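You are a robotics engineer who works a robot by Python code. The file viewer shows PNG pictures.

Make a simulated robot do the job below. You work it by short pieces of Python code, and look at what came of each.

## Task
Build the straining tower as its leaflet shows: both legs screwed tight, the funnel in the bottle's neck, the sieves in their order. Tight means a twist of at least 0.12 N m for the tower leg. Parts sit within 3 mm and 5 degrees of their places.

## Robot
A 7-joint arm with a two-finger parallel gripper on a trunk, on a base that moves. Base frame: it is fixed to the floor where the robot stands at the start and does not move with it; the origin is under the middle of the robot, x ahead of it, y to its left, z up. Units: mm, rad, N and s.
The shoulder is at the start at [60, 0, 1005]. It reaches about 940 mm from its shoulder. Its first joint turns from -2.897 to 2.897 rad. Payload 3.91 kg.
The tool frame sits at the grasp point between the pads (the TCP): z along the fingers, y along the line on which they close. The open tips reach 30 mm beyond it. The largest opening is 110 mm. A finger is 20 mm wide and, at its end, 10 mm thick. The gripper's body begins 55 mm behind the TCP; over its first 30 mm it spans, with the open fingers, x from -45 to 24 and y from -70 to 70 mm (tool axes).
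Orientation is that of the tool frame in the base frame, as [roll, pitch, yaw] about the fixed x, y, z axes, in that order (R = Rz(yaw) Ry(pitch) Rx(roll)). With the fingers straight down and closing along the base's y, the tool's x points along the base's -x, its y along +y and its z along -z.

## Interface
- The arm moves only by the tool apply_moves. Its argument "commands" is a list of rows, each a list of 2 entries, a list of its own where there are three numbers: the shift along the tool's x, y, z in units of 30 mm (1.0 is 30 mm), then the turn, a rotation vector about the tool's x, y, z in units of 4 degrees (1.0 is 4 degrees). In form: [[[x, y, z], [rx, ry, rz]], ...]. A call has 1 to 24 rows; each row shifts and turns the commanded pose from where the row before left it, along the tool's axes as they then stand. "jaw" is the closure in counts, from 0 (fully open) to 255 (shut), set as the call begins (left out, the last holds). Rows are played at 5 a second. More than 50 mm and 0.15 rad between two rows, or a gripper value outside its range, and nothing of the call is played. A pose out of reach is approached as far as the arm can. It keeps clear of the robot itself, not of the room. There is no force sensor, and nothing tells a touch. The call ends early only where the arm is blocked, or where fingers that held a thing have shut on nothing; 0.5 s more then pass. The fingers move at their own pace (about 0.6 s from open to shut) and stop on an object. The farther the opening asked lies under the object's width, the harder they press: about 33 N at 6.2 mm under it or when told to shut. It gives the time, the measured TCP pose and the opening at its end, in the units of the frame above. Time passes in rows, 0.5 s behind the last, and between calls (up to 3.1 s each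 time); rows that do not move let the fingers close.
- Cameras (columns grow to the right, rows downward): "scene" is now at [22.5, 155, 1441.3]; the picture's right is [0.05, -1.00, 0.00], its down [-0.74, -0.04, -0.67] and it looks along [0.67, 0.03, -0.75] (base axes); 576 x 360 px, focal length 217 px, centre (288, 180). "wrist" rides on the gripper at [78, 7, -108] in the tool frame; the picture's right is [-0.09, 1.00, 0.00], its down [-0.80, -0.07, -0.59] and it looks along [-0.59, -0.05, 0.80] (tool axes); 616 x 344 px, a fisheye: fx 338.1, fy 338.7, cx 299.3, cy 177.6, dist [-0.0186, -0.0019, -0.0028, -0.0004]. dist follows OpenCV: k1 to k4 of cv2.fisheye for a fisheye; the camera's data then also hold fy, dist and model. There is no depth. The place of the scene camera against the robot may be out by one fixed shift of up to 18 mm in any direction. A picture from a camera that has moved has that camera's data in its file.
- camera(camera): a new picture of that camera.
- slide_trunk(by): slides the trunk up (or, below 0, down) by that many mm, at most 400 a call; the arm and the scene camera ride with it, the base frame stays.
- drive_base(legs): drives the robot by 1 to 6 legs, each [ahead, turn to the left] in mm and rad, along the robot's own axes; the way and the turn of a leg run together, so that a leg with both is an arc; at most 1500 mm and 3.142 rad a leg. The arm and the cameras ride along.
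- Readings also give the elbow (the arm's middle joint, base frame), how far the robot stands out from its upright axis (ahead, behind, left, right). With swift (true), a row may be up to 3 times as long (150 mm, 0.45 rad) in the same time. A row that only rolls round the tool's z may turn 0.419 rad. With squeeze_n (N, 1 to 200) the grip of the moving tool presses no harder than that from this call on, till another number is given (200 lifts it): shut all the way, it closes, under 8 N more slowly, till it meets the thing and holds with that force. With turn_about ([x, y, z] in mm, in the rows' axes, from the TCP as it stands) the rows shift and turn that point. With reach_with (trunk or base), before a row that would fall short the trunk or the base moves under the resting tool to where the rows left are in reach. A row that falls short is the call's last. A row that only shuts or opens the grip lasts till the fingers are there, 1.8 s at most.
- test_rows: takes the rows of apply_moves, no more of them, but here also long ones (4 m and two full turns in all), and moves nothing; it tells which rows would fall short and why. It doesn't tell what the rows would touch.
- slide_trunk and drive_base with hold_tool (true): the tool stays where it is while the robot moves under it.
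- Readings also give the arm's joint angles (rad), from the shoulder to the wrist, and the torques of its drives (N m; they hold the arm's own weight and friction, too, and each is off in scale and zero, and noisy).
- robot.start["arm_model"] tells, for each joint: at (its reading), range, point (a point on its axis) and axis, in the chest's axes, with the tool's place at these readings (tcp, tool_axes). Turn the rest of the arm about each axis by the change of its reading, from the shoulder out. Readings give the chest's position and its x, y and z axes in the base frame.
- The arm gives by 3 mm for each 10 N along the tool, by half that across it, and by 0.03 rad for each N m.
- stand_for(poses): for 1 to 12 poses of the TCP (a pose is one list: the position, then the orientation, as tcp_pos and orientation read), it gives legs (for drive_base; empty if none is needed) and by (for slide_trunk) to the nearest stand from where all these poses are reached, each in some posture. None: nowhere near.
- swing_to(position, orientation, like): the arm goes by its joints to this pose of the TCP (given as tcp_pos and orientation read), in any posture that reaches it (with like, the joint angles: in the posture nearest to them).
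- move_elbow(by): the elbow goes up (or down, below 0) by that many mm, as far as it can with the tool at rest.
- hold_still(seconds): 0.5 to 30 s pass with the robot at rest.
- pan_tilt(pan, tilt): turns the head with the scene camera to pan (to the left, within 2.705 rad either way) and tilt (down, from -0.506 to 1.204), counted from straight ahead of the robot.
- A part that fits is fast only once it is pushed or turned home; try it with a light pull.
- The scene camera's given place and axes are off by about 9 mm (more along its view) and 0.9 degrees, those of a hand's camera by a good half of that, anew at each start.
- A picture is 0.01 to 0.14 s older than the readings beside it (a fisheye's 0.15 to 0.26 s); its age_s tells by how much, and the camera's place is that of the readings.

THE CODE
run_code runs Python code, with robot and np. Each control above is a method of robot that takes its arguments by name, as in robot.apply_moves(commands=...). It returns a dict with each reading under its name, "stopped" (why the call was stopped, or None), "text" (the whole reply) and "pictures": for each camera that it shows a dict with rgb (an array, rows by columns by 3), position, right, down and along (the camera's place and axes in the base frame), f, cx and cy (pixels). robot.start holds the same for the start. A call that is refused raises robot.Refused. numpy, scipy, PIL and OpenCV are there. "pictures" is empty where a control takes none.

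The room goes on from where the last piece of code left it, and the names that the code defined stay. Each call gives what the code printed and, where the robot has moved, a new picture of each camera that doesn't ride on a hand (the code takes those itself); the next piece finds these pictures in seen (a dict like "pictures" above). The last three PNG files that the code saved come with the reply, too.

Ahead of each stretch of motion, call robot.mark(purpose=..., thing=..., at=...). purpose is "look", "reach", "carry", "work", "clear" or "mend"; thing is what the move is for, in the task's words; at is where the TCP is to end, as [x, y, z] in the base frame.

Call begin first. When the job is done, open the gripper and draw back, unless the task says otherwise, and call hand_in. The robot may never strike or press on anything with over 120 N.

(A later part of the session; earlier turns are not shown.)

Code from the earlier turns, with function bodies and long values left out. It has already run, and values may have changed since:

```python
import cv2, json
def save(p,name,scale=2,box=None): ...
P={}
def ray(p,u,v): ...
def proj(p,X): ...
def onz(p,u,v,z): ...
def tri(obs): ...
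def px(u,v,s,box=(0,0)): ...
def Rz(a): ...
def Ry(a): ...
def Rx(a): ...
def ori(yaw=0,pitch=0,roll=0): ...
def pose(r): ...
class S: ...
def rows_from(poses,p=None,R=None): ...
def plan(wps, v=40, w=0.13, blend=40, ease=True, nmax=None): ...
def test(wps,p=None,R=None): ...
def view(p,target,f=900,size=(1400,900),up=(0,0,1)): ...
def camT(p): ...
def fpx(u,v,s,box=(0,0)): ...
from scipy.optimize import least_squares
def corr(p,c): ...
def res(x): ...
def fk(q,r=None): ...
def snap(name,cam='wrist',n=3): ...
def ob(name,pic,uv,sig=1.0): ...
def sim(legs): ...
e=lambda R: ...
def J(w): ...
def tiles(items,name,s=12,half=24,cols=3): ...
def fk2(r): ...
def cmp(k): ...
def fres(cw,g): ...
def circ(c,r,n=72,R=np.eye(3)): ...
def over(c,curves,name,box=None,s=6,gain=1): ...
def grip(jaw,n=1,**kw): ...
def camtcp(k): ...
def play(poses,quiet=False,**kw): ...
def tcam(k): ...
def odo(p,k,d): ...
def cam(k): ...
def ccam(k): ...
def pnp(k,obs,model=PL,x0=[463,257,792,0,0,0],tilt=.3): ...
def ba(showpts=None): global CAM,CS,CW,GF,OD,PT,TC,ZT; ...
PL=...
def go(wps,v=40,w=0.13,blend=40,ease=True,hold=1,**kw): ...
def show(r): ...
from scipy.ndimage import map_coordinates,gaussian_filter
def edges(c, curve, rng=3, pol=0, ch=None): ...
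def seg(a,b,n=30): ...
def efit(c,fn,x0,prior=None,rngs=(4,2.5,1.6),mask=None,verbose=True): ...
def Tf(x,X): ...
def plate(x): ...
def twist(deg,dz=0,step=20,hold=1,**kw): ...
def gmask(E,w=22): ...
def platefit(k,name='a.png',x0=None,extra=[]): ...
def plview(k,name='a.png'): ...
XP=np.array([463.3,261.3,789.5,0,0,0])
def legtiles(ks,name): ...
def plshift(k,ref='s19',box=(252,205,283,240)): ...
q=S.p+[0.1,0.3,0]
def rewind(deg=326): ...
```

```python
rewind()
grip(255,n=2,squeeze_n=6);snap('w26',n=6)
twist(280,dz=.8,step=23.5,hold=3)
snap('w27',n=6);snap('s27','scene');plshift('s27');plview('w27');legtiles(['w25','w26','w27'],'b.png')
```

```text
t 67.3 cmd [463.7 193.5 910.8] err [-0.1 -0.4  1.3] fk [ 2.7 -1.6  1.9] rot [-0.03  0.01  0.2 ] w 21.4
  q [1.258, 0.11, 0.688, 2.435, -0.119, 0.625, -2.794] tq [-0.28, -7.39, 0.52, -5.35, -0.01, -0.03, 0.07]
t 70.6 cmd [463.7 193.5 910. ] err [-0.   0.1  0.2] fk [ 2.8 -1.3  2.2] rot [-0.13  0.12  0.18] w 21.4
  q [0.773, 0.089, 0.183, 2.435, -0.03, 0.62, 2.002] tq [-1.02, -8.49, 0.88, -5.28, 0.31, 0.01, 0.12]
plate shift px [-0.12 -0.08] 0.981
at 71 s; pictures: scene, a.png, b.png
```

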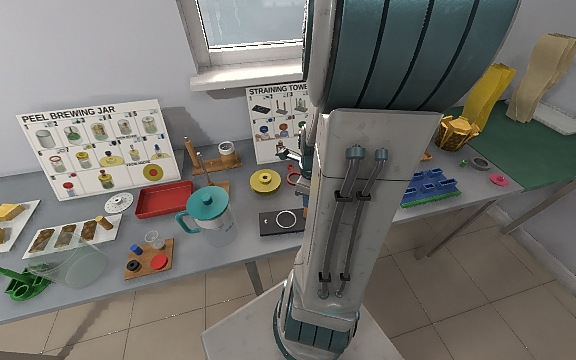

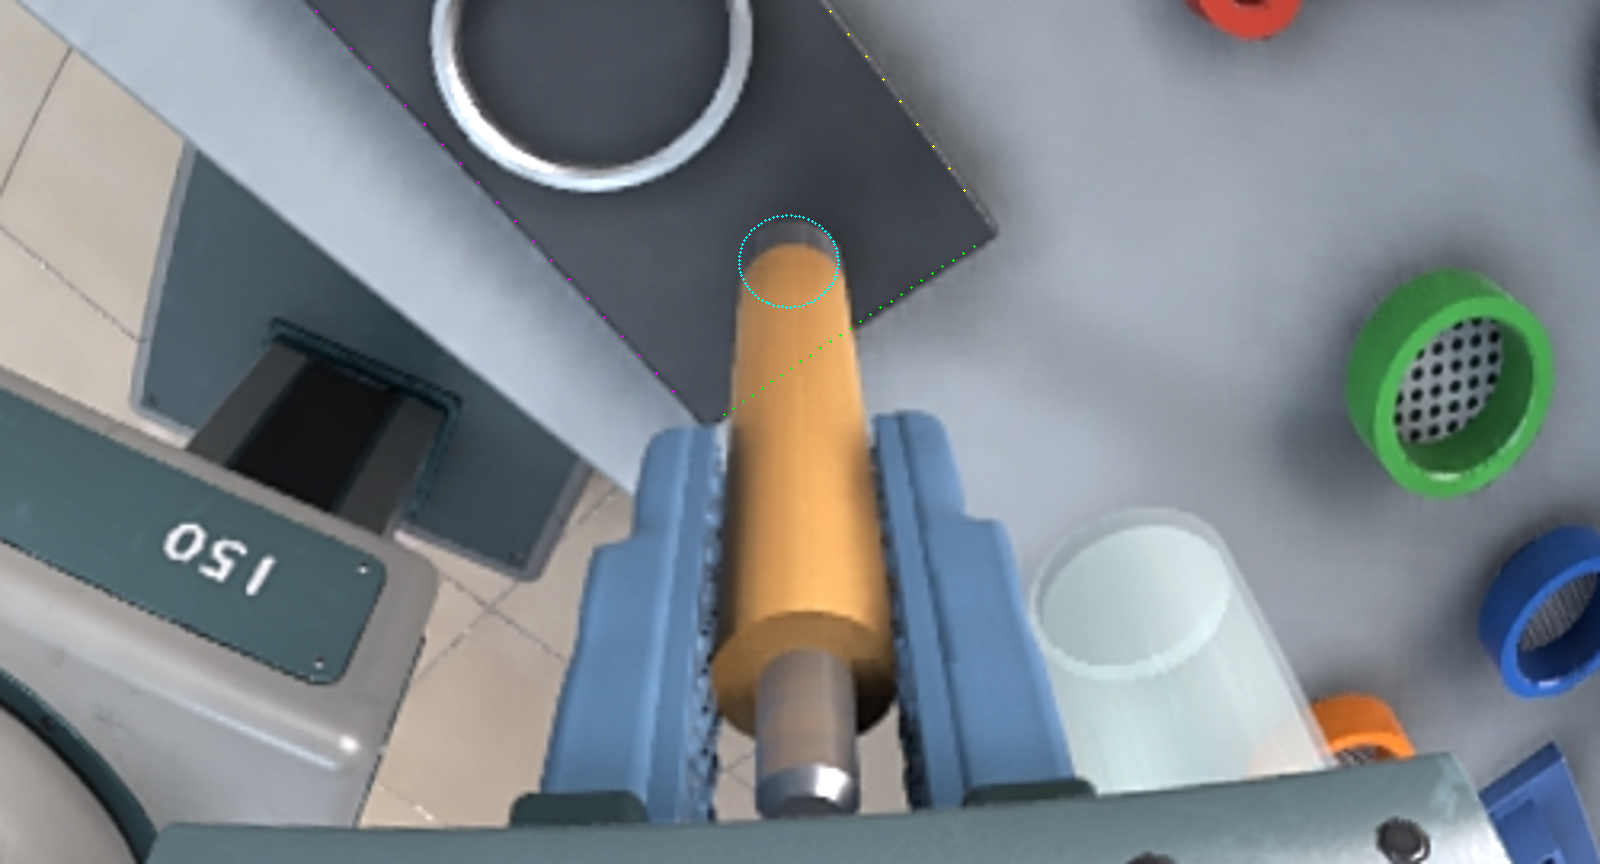

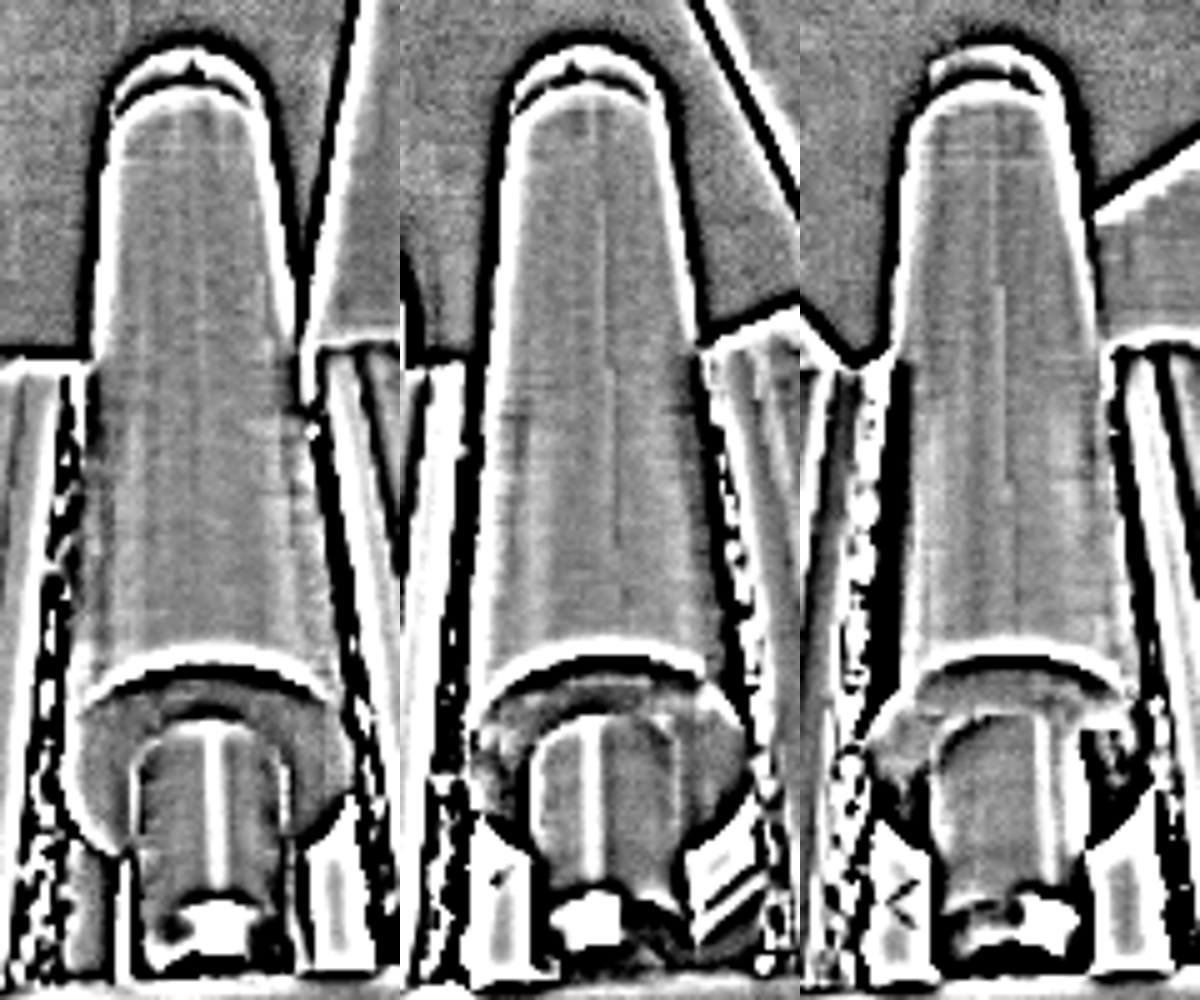

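```python
grip(255,n=2,squeeze_n=15)
twist(16,step=5.5,hold=3)
snap('w28',n=6);snap('s28','scene');plshift('s28');plview('w28');legtiles(['w26','w27','w28'],'b.png')
```

```text
t 71.1 cmd [463.7 193.5 910. ] err [-0.   0.   0.2] fk [ 2.7 -1.6  2.2] rot [-0.02 -0.03  0.01] w 21.4
  q [0.775, 0.089, 0.183, 2.435, -0.028, 0.62, 2.002] tq [-0.16, -8.08, 0.39, -5.47, 0.11, 0.0, 0.09]
t 72.4 cmd [463.7 193.5 910. ] err [-0.  -0.1  0.1] fk [ 2.7 -1.5  2.1] rot [0.15 0.05 0.31] w 21.3
  q [0.747, 0.089, 0.154, 2.435, -0.023, 0.62, 2.271] tq [0.06, -8.37, 0.02, -5.33, 0.03, 0.01, 0.0]
plate shift px [-0.06 -0.08] 0.989
at 72 s; pictures: scene, a.png, b.png
```

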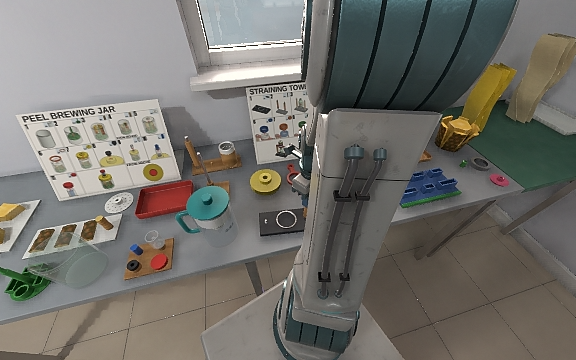

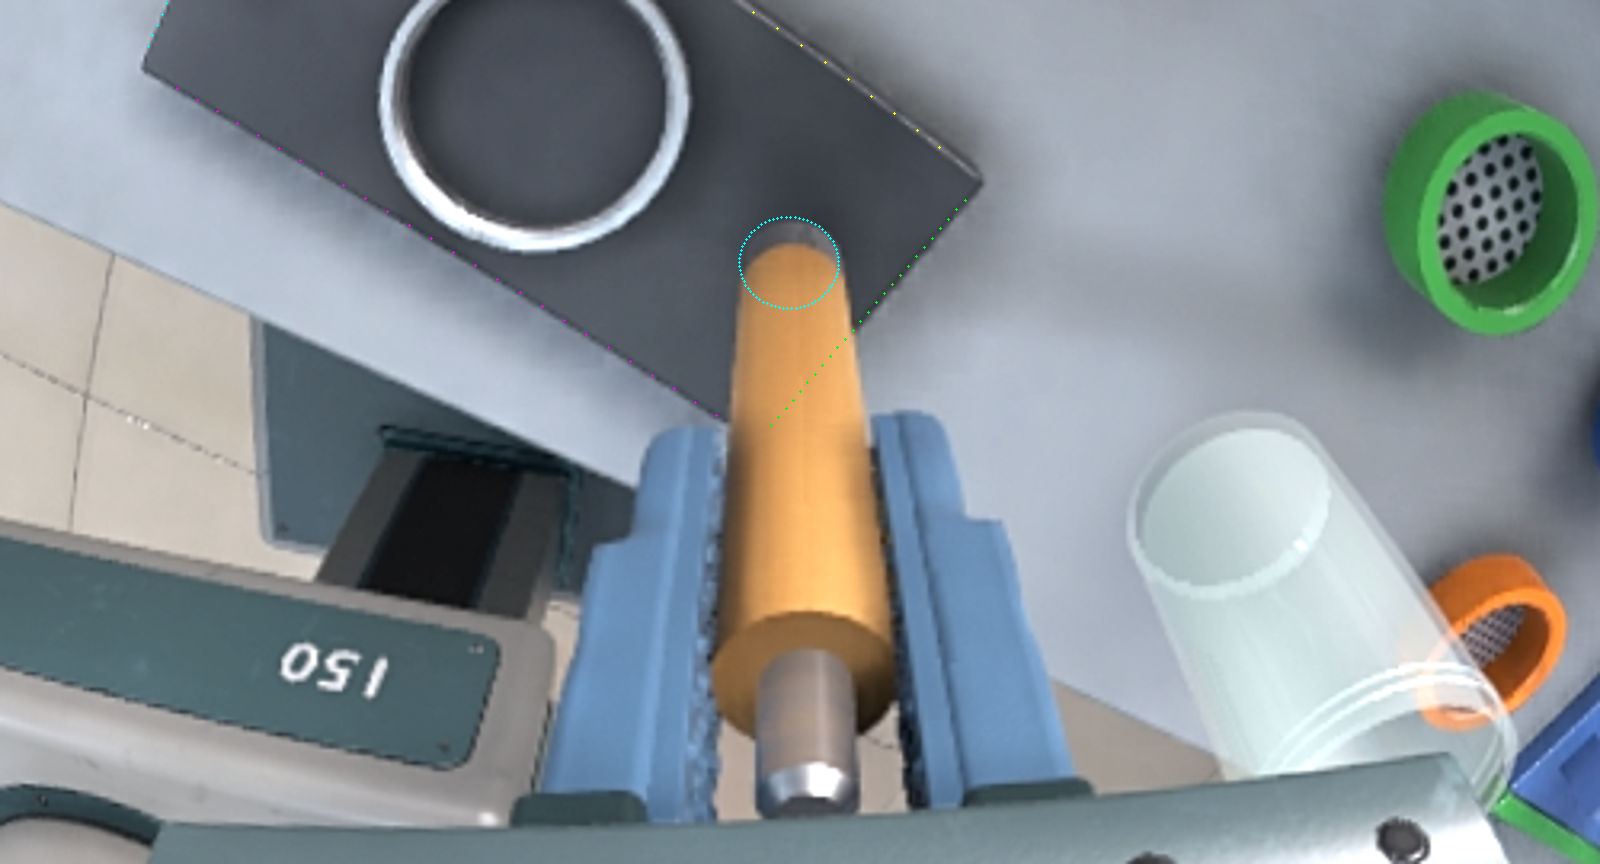

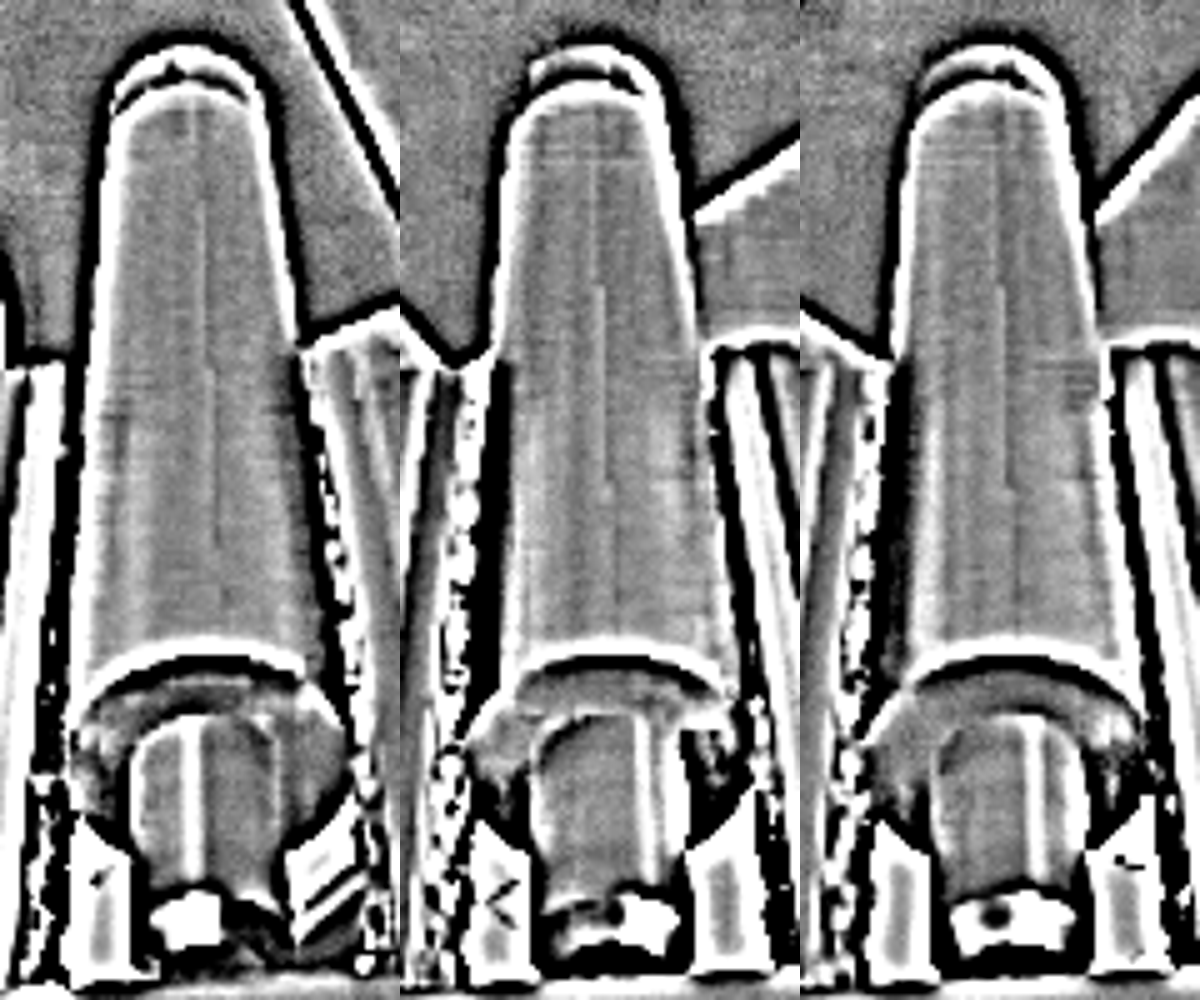

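```python
def rect(c,z,x0=410,x1=520,y0=150,y1=370,s=3):
    X,Y=np.meshgrid(np.arange(x0,x1,1/s),np.arange(y0,y1,1/s));G=np.stack([X.ravel(),Y.ravel(),0*X.ravel()+z],1);return G,X.shape
def feat(k,sg=.9):
    g=np.log(P[k]['rgb'].astype(float).mean(2)+15);return gaussian_filter(g,sg)-gaussian_filter(g,4)
def align(k,ref):
    # pose of the plate in picture k against picture ref, by direct alignment
    a,b=ccam(ref),ccam(k);G,sh=rect(a,XP[2],418,509,168,354,1.5);ua=proj(a,G);ub=proj(b,G)
    ok=gmask(ua)&gmask(ub)&(ua[:,1]>3)&(ub[:,1]>3)&~((ua[:,1]>110)&(np.abs(ua[:,0]-312)<100));G=G[ok];ua=ua[ok]
    A=map_coordinates(feat(ref),ua.T[::-1],order=1);F=feat(k)
    o=least_squares(lambda x:map_coordinates(F,proj(b,(G-XP[:3])@Rz(x[3]).T+XP[:3]+x[:3]).T[::-1],order=1)-A,np.zeros(4)+.01,loss='soft_l1',f_scale=.05,diff_step=None,x_scale=1)
    return o.x
def arc(c,ctr,r,half=55,n=41,mid=0):
    d=c['position']-ctr;a=np.arctan2(d[1],d[0])+np.radians(mid+np.linspace(-half,half,n));return ctr+np.stack([r*np.cos(a),r*np.sin(a),0*a],1)
def legh(k,ref,stud='studR'):
    x=align(k,ref) if k!=ref else np.zeros(4);c=ccam(k);s=XP[:3]+x[:3]+Rz(x[3])@(np.array(PL[stud])*[1,1,0])
    out=[]
    for h0 in (22,136):
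        h=h0
        for rg in (6,3,2):
            E,n,ok=edges(c,arc(c,s+[0,0,h],11,40),rg,ch=(1,0,-1) if h0<50 else (1,1,0))
            h=least_squares(lambda h:((proj(c,arc(c,s+[0,0,h[0]],11,40))-E)*n).sum(1)[ok],[h],loss='soft_l1',f_scale=.3).x[0]
        out.append(round(h,2))
    print(k,x.round(2),'ferrule top, shoulder',out)
for k in ['w19','w23','w25','w28','w27']: legh(k,'w19')
for k in ['w16','w17','w20','w21','w24','w26']: legh(k,'w20')
```

```text
w19 [0. 0. 0. 0.] ferrule top, shoulder [np.float64(19.45), np.float64(138.4)]
w23 [-0.52  0.15  1.97  0.13] ferrule top, shoulder [np.float64(18.27), np.float64(137.32)]
w25 [-0.33  0.16  2.08  0.08] ferrule top, shoulder [np.float64(17.06), np.float64(136.06)]
w28 [-0.79 -1.1  -0.6   0.56] ferrule top, shoulder [np.float64(17.21), np.float64(136.62)]
w27 [-1.01 -2.27 -3.05  1.46] ferrule top, shoulder [np.float64(18.73), np.float64(138.46)]
w16 [-0.26 -0.27 -0.7   0.11] ferrule top, shoulder [np.float64(26.67), np.float64(133.87)]
w17 [ 0.55 -0.18 -1.83  0.04] ferrule top, shoulder [np.float64(24.04), np.float64(137.48)]
w20 [0. 0. 0. 0.] ferrule top, shoulder [np.float64(21.61), np.float64(140.27)]
w21 [0.01 0.02 0.19 0.03] ferrule top, shoulder [np.float64(21.59), np.float64(134.79)]
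w24 [ 0.35 -0.3   0.39  0.1 ] ferrule top, shoulder [np.float64(20.3), np.float64(138.92)]
w26 [-0.31 -0.01 -0.58  0.13] ferrule top, shoulder [np.float64(19.15), np.float64(137.71)]
at 72 s; pictures: none, as the robot has not moved
```

```python
rewind(296)
grip(255,n=2,squeeze_n=8);snap('w29',n=6)
twist(280,dz=.8,step=23.5,hold=3)
snap('w30',n=6);snap('s30','scene');plshift('s30');plview('w30');legtiles(['w28','w29','w30'],'b.png')
legh('w29','w20');legh('w27','w27');legh('w30','w27')
```

```text
t 77.2 cmd [463.7 193.5 910. ] err [-0.5  0.1 -0.1] fk [ 2.  -1.2  0.1] rot [0.08 0.09 0.31] w 21.6
  q [1.278, 0.12, 0.712, 2.438, -0.134, 0.62, -2.779] tq [-0.97, -6.91, 1.09, -5.37, 0.06, -0.12, 0.09]
t 80.5 cmd [463.7 193.5 909.2] err [-0.4  0.   0.3] fk [ 2.5 -1.   1.2] rot [ 0.21 -0.1   0.3 ] w 21.7
  q [0.791, 0.093, 0.199, 2.438, -0.026, 0.613, 1.995] tq [0.16, -8.31, 0.27, -5.19, 0.05, 0.01, 0.08]
plate shift px [-0.03 -0.03] 0.99
w29 [ 0.39 -0.38 -0.02  0.13] ferrule top, shoulder [np.float64(18.16), np.float64(136.8)]
w27 [0. 0. 0. 0.] ferrule top, shoulder [np.float64(19.73), np.float64(137.08)]
w30 [-0.08  0.11  0.34 -0.01] ferrule top, shoulder [np.float64(19.32), np.float64(136.61)]
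at 81 s; pictures: scene, a.png, b.png
```

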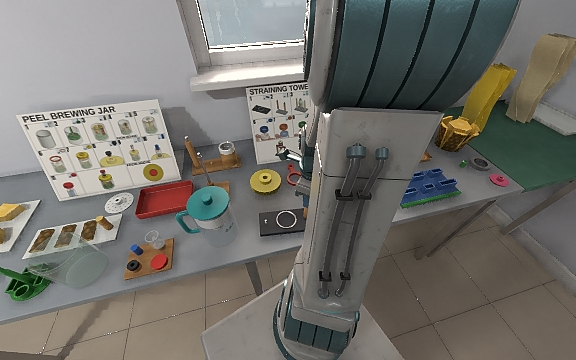

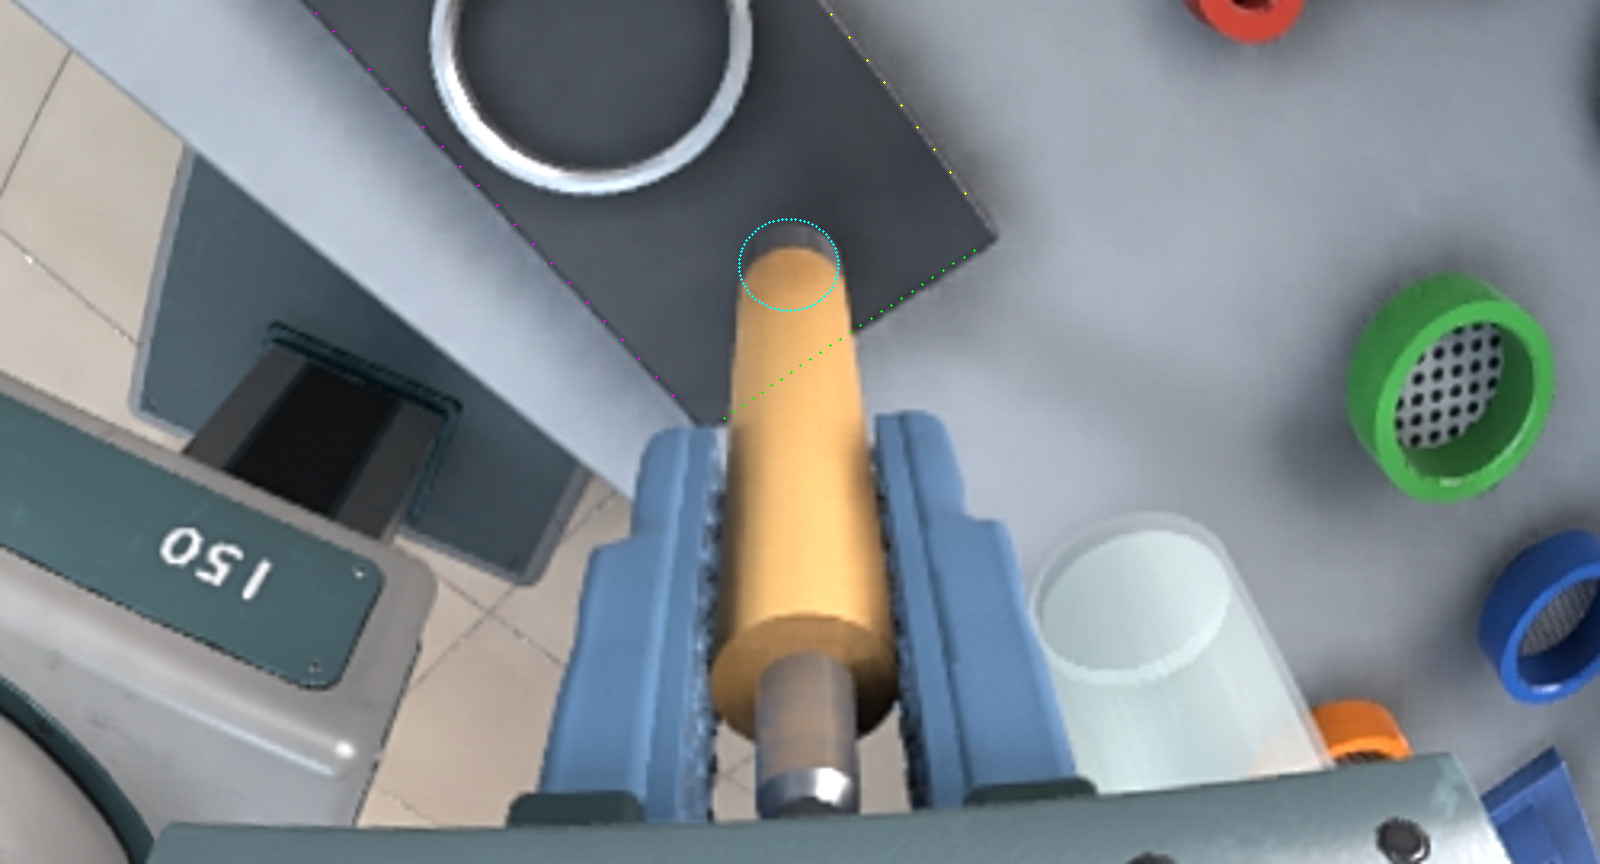

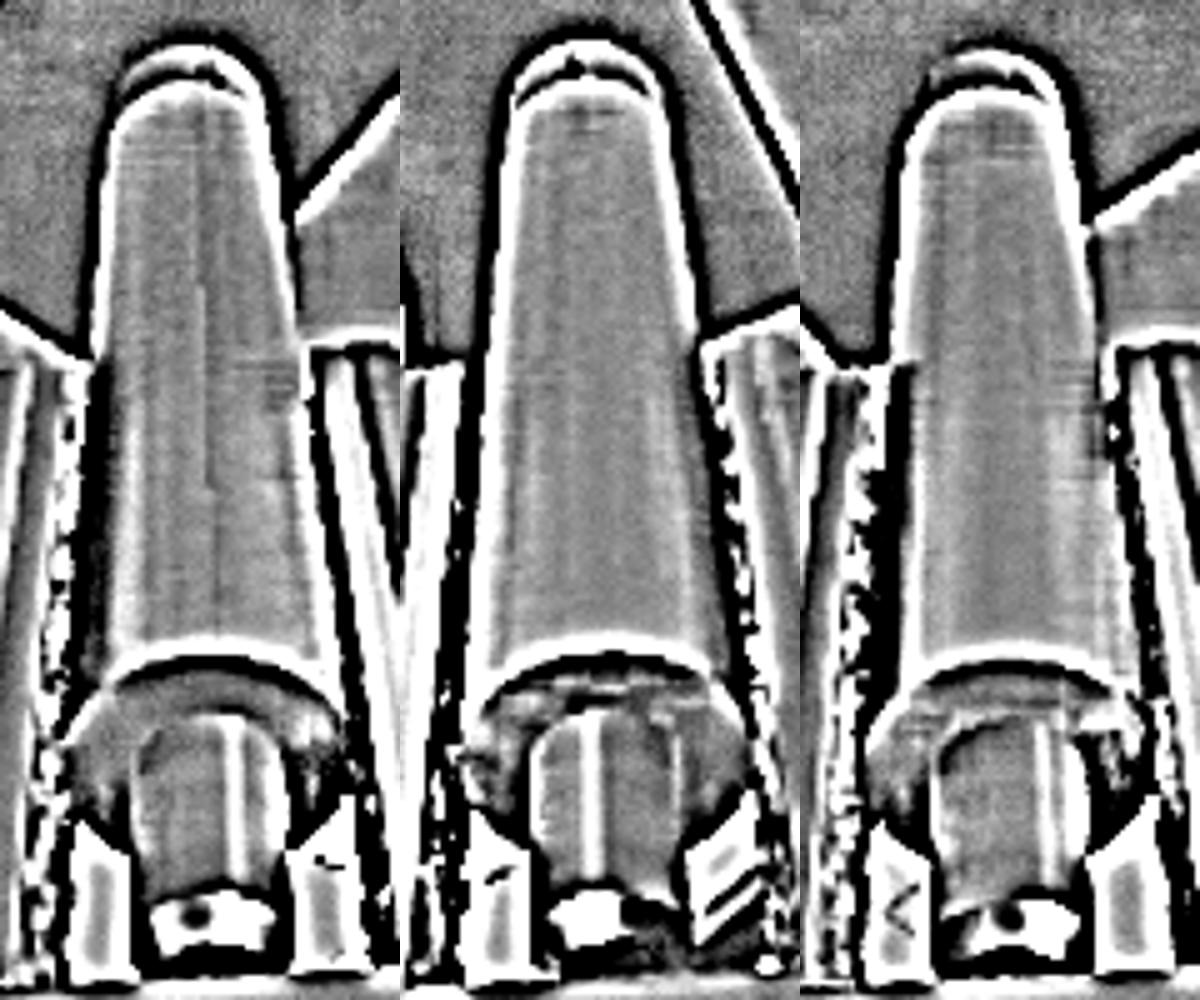

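```python
grip(255,n=3,squeeze_n=20)
twist(14,step=4.7,hold=0)
S.last=robot.hold_still(seconds=.5);show(S.last)
snap('w31',n=6);snap('s31','scene');plshift('s31');plview('w31');legtiles(['w29','w30','w31'],'b.png')
```

```text
t 81.2 cmd [463.7 193.5 909.2] err [-0.4  0.   0.3] fk [ 2.5 -1.1  1.2] rot [ 0.21 -0.1   0.3 ] w 21.5
  q [0.791, 0.093, 0.199, 2.438, -0.026, 0.613, 1.995] tq [-0.19, -8.14, -0.16, -5.23, 0.01, -0.02, 0.05]
t 82.2 cmd [463.7 193.5 909.2] err [-0.1  0.3  0.3] fk [ 2.9 -1.   1. ] rot [ 0.13 -0.19  0.49] w 21.2
  q [0.763, 0.093, 0.171, 2.438, -0.023, 0.611, 2.234] tq [-0.03, -8.06, -0.68, -5.29, 0.21, 0.05, 0.19]
t 82.7 cmd [463.7 193.5 909.2] err [-0.1  0.3  0.3] fk [ 2.9 -1.   1. ] rot [ 0.13 -0.19  0.49] w 21.1
  q [0.763, 0.093, 0.171, 2.438, -0.023, 0.611, 2.234] tq [-0.03, -8.47, -0.26, -5.0, 0.17, 0.04, 0.26]
plate shift px [-0.05  0.  ] 0.99
at 83 s; pictures: scene, a.png, b.png
```

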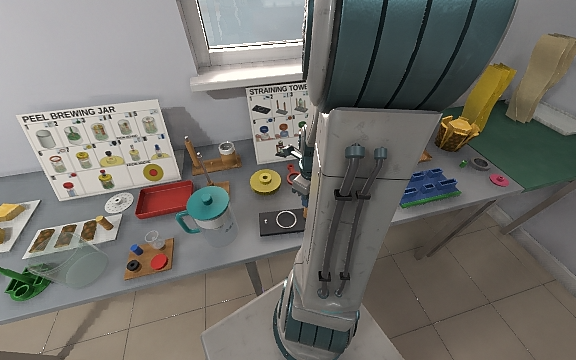

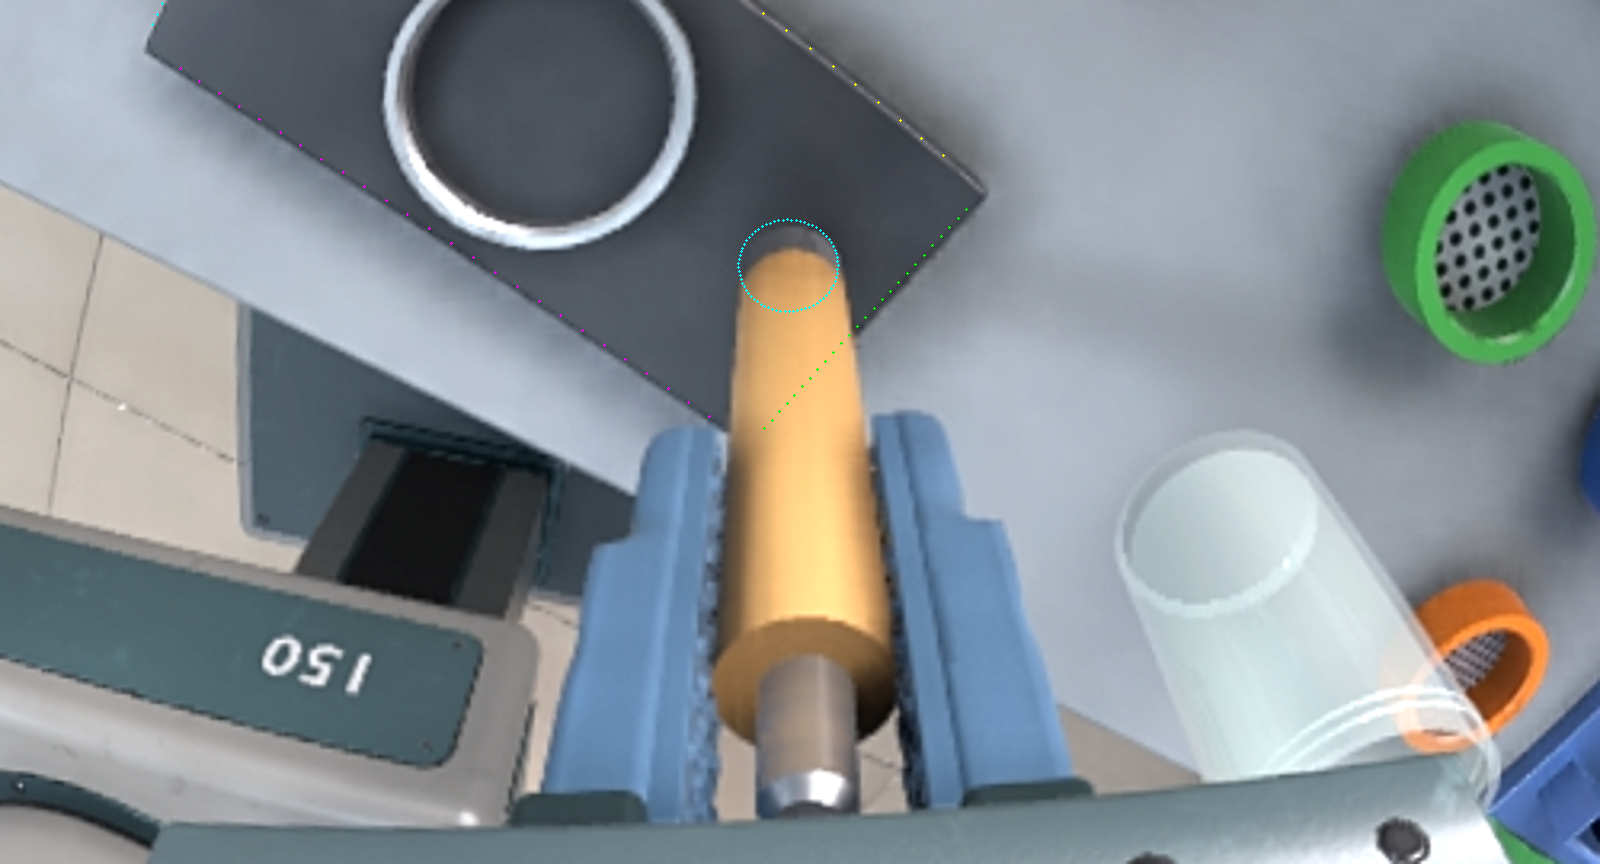

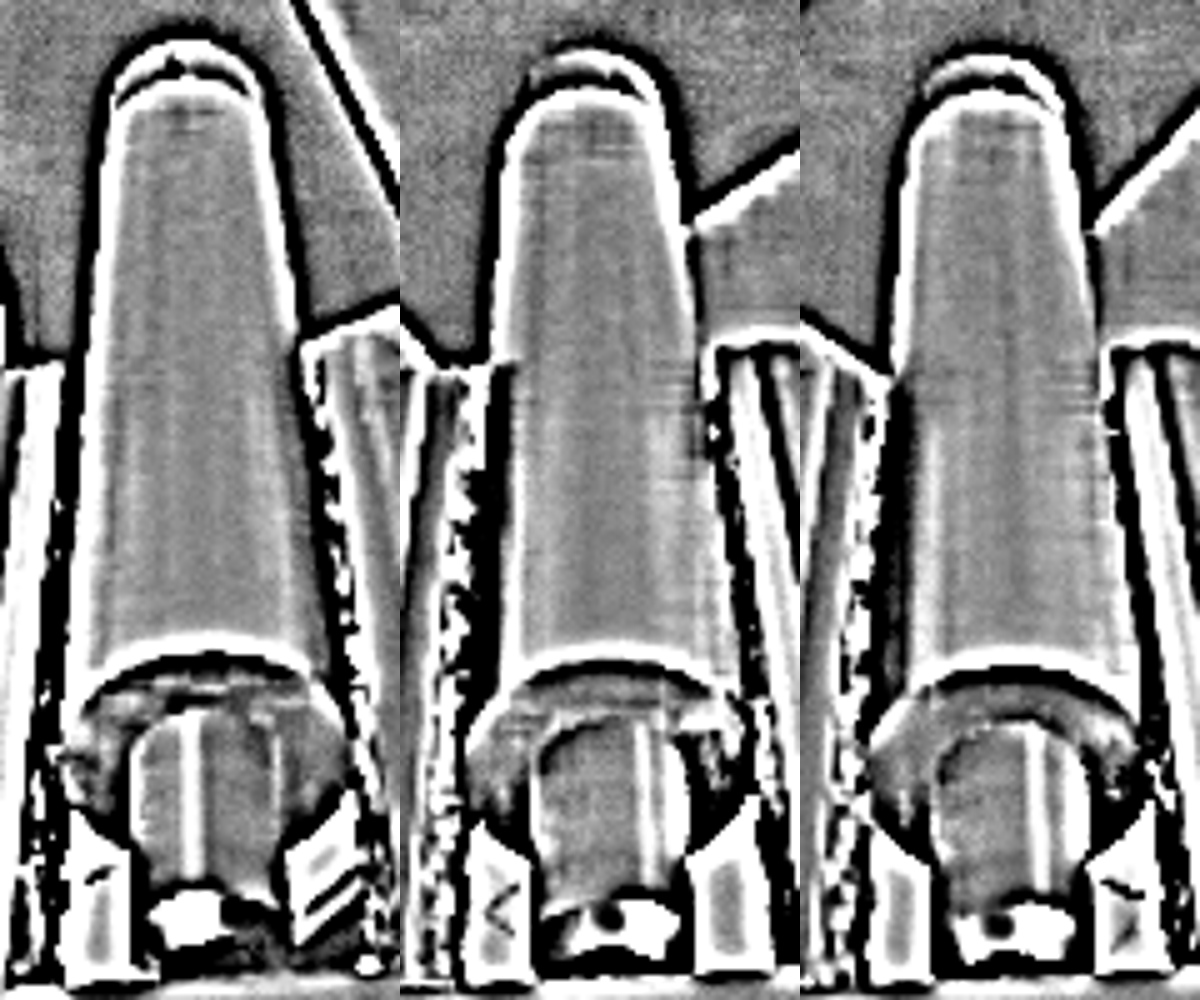

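```python
play([(S.p,S.R)]*2+[(S.p,S.R@Rz(a)) for a in (3,6,9,12,12,12,12)],jaw=255,squeeze_n=28)
snap('w32',n=6);snap('s32','scene');plshift('s32');legtiles(['w30','w31','w32'],'b.png')
```

```text
t 84.5 cmd [463.7 193.5 909.2] err [0.1 0.2 0.3] fk [ 3.4 -1.5  1.4] rot [ 0.06 -0.16  0.8 ] w 21.1
  q [0.742, 0.091, 0.147, 2.438, -0.019, 0.609, 2.431] tq [0.79, -8.34, -0.78, -4.07, 0.09, 0.46, 0.36]
plate shift px [0.02 0.06] 0.99
at 85 s; pictures: scene, b.png
```

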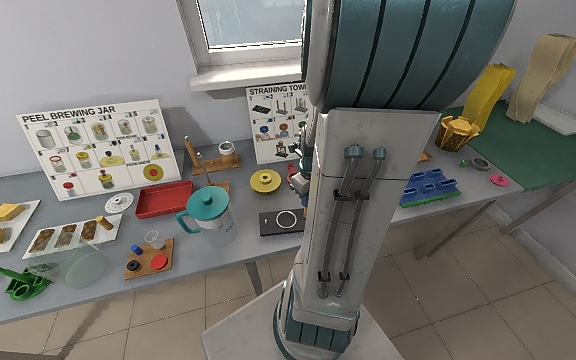

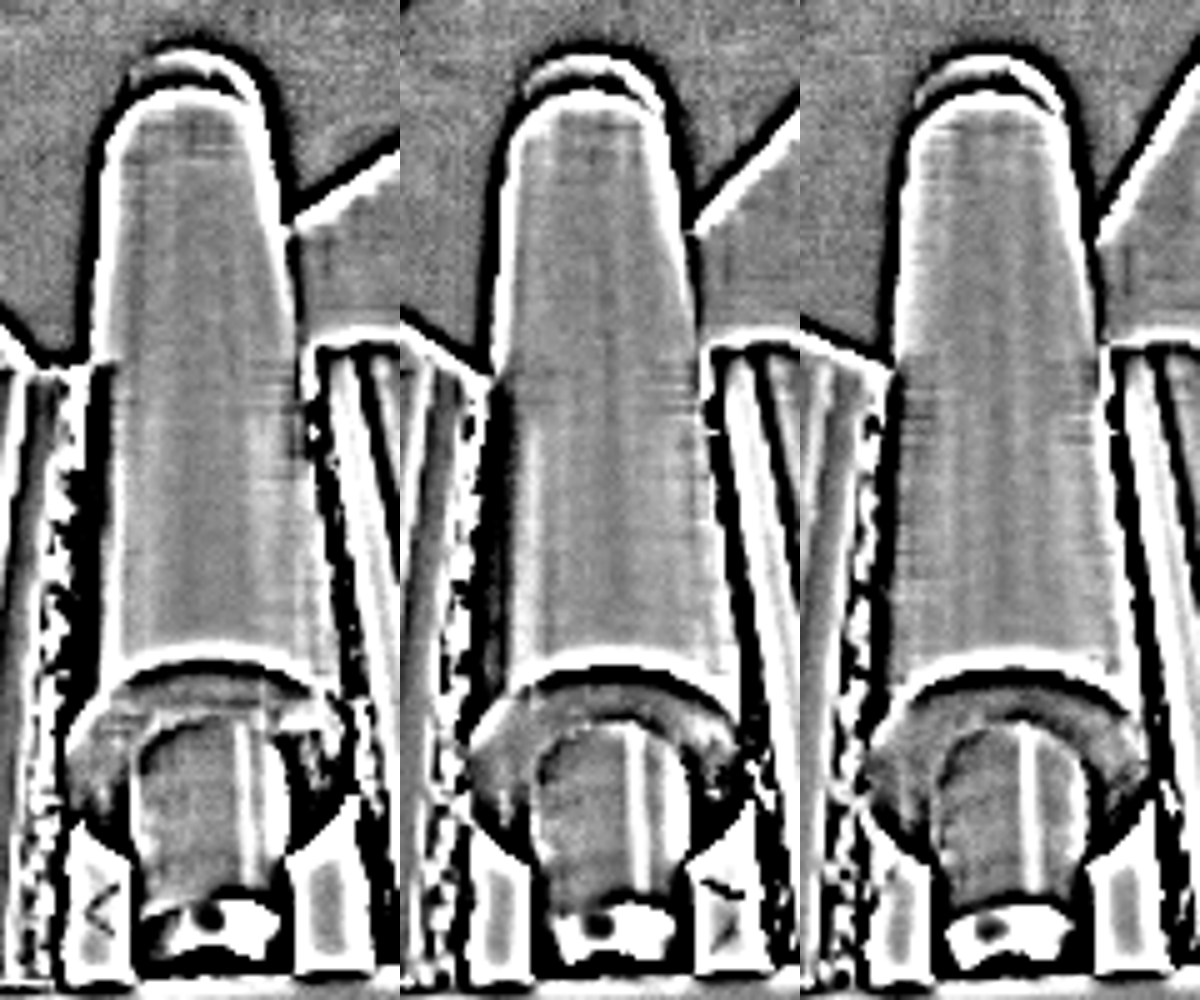

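```python
print('sill',tri([(cam('s1'),*px(580,214,3)),(cam('w1'),*fpx(275,387,3))]),tri([(cam('s1'),*px(577,198,3)),(cam('w1'),*fpx(272,352,3))]))
c=cam('w6');print(onz(c,*px(1102,820,4,(160,20)),916.5),onz(c,*px(606,740,4,(160,20)),916.5),camtcp('w6')[0])
for n in ['peelBR','peelTR','leafTL','bottle','rod','pknob']:print(n,PT[n])
```

```text
sill (array([ 880.847,  554.16 , 1051.51 ]), [1.8, 1.8]) (array([ 877.179,  551.051, 1071.345]), [3.4, 3.4])
[766.229 592.863 916.5  ] [775.352 538.635 916.5  ] [774.643 538.346 906.019]
peelBR [709.707 653.337 775.316]
peelTR [ 855.752  667.449 1038.663]
leafTL [ 908.582  362.108 1038.013]
bottle [733.493   0.284 885.356]
rod [643.336 523.859 956.248]
pknob [457.685 477.293 956.735]
at 85 s; pictures: none, as the robot has not moved
```

```python
def yawof(R): return np.degrees(np.arctan2(-R[1,0],-R[0,0]))
robot.mark(purpose='clear',thing='tower leg',at=[464,193,1005])
grip(J(50),n=1,squeeze_n=200)
assert S.last['width']>40
y0=yawof(S.R);print(y0)
robot.mark(purpose='reach',thing='second tower leg',at=[765.6,592.3,900])
def go2(pts,R1,v=40,w=.14,blend=40,hold=3,r0=0,r1=1,**kw):
    # path through pts with the turn about the vertical spread over it; R1 = total turn in degrees (left positive)
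    Ltot=sum(np.linalg.norm(np.array(b,float)-a) for a,b in zip([S.p]+pts,pts))
    nrot=abs(np.radians(R1))/w/(r1-r0);v=min(v,Ltot/nrot) if nrot>0 else v
    ps=plan([(p,S.R) for p in pts],v,w,blend);n=len(ps);sp=np.ones(n)
    if n>=4: sp[[0,-1]]=0.45;sp[[1,-2]]=0.85
    u=np.clip((np.cumsum(sp)/sp.sum()-r0)/(r1-r0),0,1)
    ps=[(p,Rz(R1*a)@R) for (p,R),a in zip(ps,u)]
    return play(ps+[ps[-1]]*hold,**kw)
go2([[464,193.5,1012],[730,545,1012],[765.6,592.3,985]],55-y0,w=.148,blend=30)
snap('w33');c=ccam('w33');L=np.array([765.6,592.3,935.5])
over(c,[circ(L,3.3),circ(L-[0,0,19],11),circ(L-[0,0,155],11)],'a.png',(100,0,520,270),4)
```

```text
t 85.1 cmd [463.7 193.5 909.2] err [-0.7  0.4  0.4] fk [ 1.6 -0.6  0.6] rot [ 0.12 -0.13  0.28] w 50.0
  q [0.74, 0.091, 0.147, 2.442, -0.017, 0.609, 2.44] tq [-0.21, -8.57, -0.22, -5.29, -0.07, -0.04, 0.07]
-148.9999999999999
t 91.6 cmd [765.6 592.3 985. ] err [-0.9 -0.5  0.9] fk [ 1.2 -1.   0.1] rot [-0.04 -0.15  0.04] w 50.0
  q [0.087, 1.065, 0.653, 0.625, -0.562, 1.559, -0.26] tq [0.11, -24.39, 2.65, -6.71, -0.03, -0.12, 0.11]
at 92 s; pictures: scene, a.png
```

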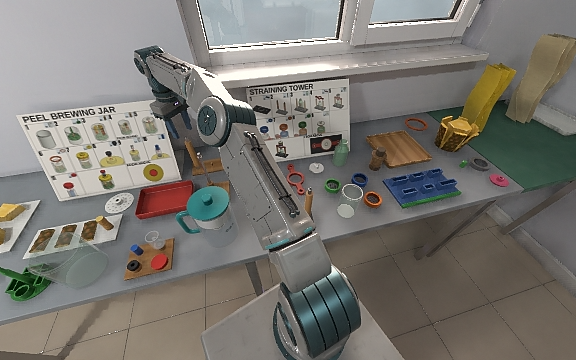

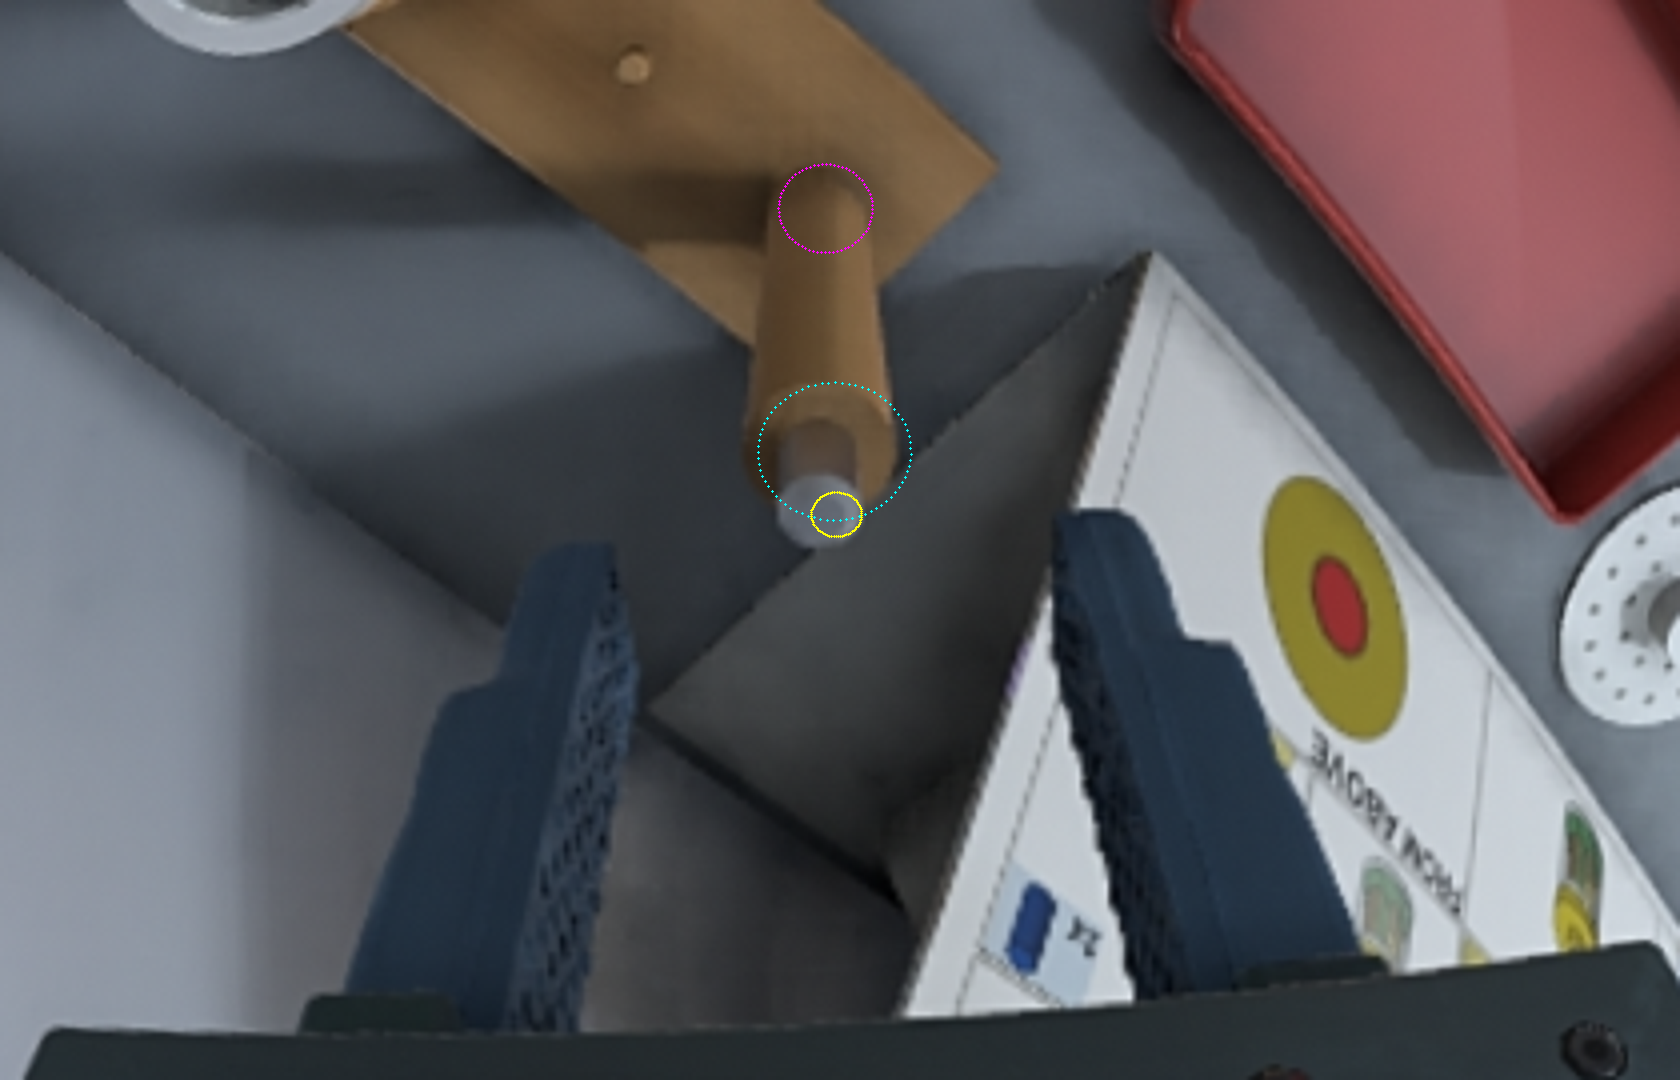

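```python
q=S.p+S.R@[-.2,-2.0,0]
go([([q[0],q[1],955],S.R),([q[0],q[1],900.5],S.R)],v=28,blend=15,hold=0)
grip(255,n=4,squeeze_n=200);snap('w34')
robot.mark(purpose='carry',thing='second tower leg',at=[463.6,328.3,920])
if 19<S.last['width']<23: go([(S.p+[0,0,45],S.R)],v=18,hold=3)
snap('w35')
def legview(k,name): over(tcam(k),[circ([-.8,.15,120.5],11),circ([0,0,-15],11),circ([0,0,-34],3.3)],name,(200,20,420,270),4.5)
legview('w34','a.png');legview('w35','b.png')
```

```text
t 93.0 cmd [767.4 591.3 900.5] err [-1.3  1.7  1. ] fk [ 1.9 -0.8  0.6] rot [-0.01 -0.11  0.04] w 50.0
  q [0.138, 1.117, 0.668, 0.796, -0.607, 1.372, -0.204] tq [0.23, -24.8, 3.54, -6.41, -0.04, 0.02, 0.05]
t 94.2 cmd [767.4 591.3 900.5] err [-1.3  1.6  1. ] fk [ 2.5 -0.9  1.4] rot [-0.01 -0.11  0.04] w 20.9
  q [0.138, 1.117, 0.668, 0.794, -0.607, 1.372, -0.204] tq [-0.24, -25.13, 3.65, -6.1, 0.01, -0.03, 0.05]
t 95.7 cmd [767.4 591.3 945.5] err [-0.6  2.   1.8] fk [ 1.8 -0.3  1.2] rot [-0.01 -0.11  0.04] w 20.9
  q [0.117, 1.084, 0.668, 0.717, -0.586, 1.466, -0.23] tq [0.08, -25.1, 3.38, -6.62, -0.03, -0.06, 0.03]
at 96 s; pictures: scene, a.png, b.png
```

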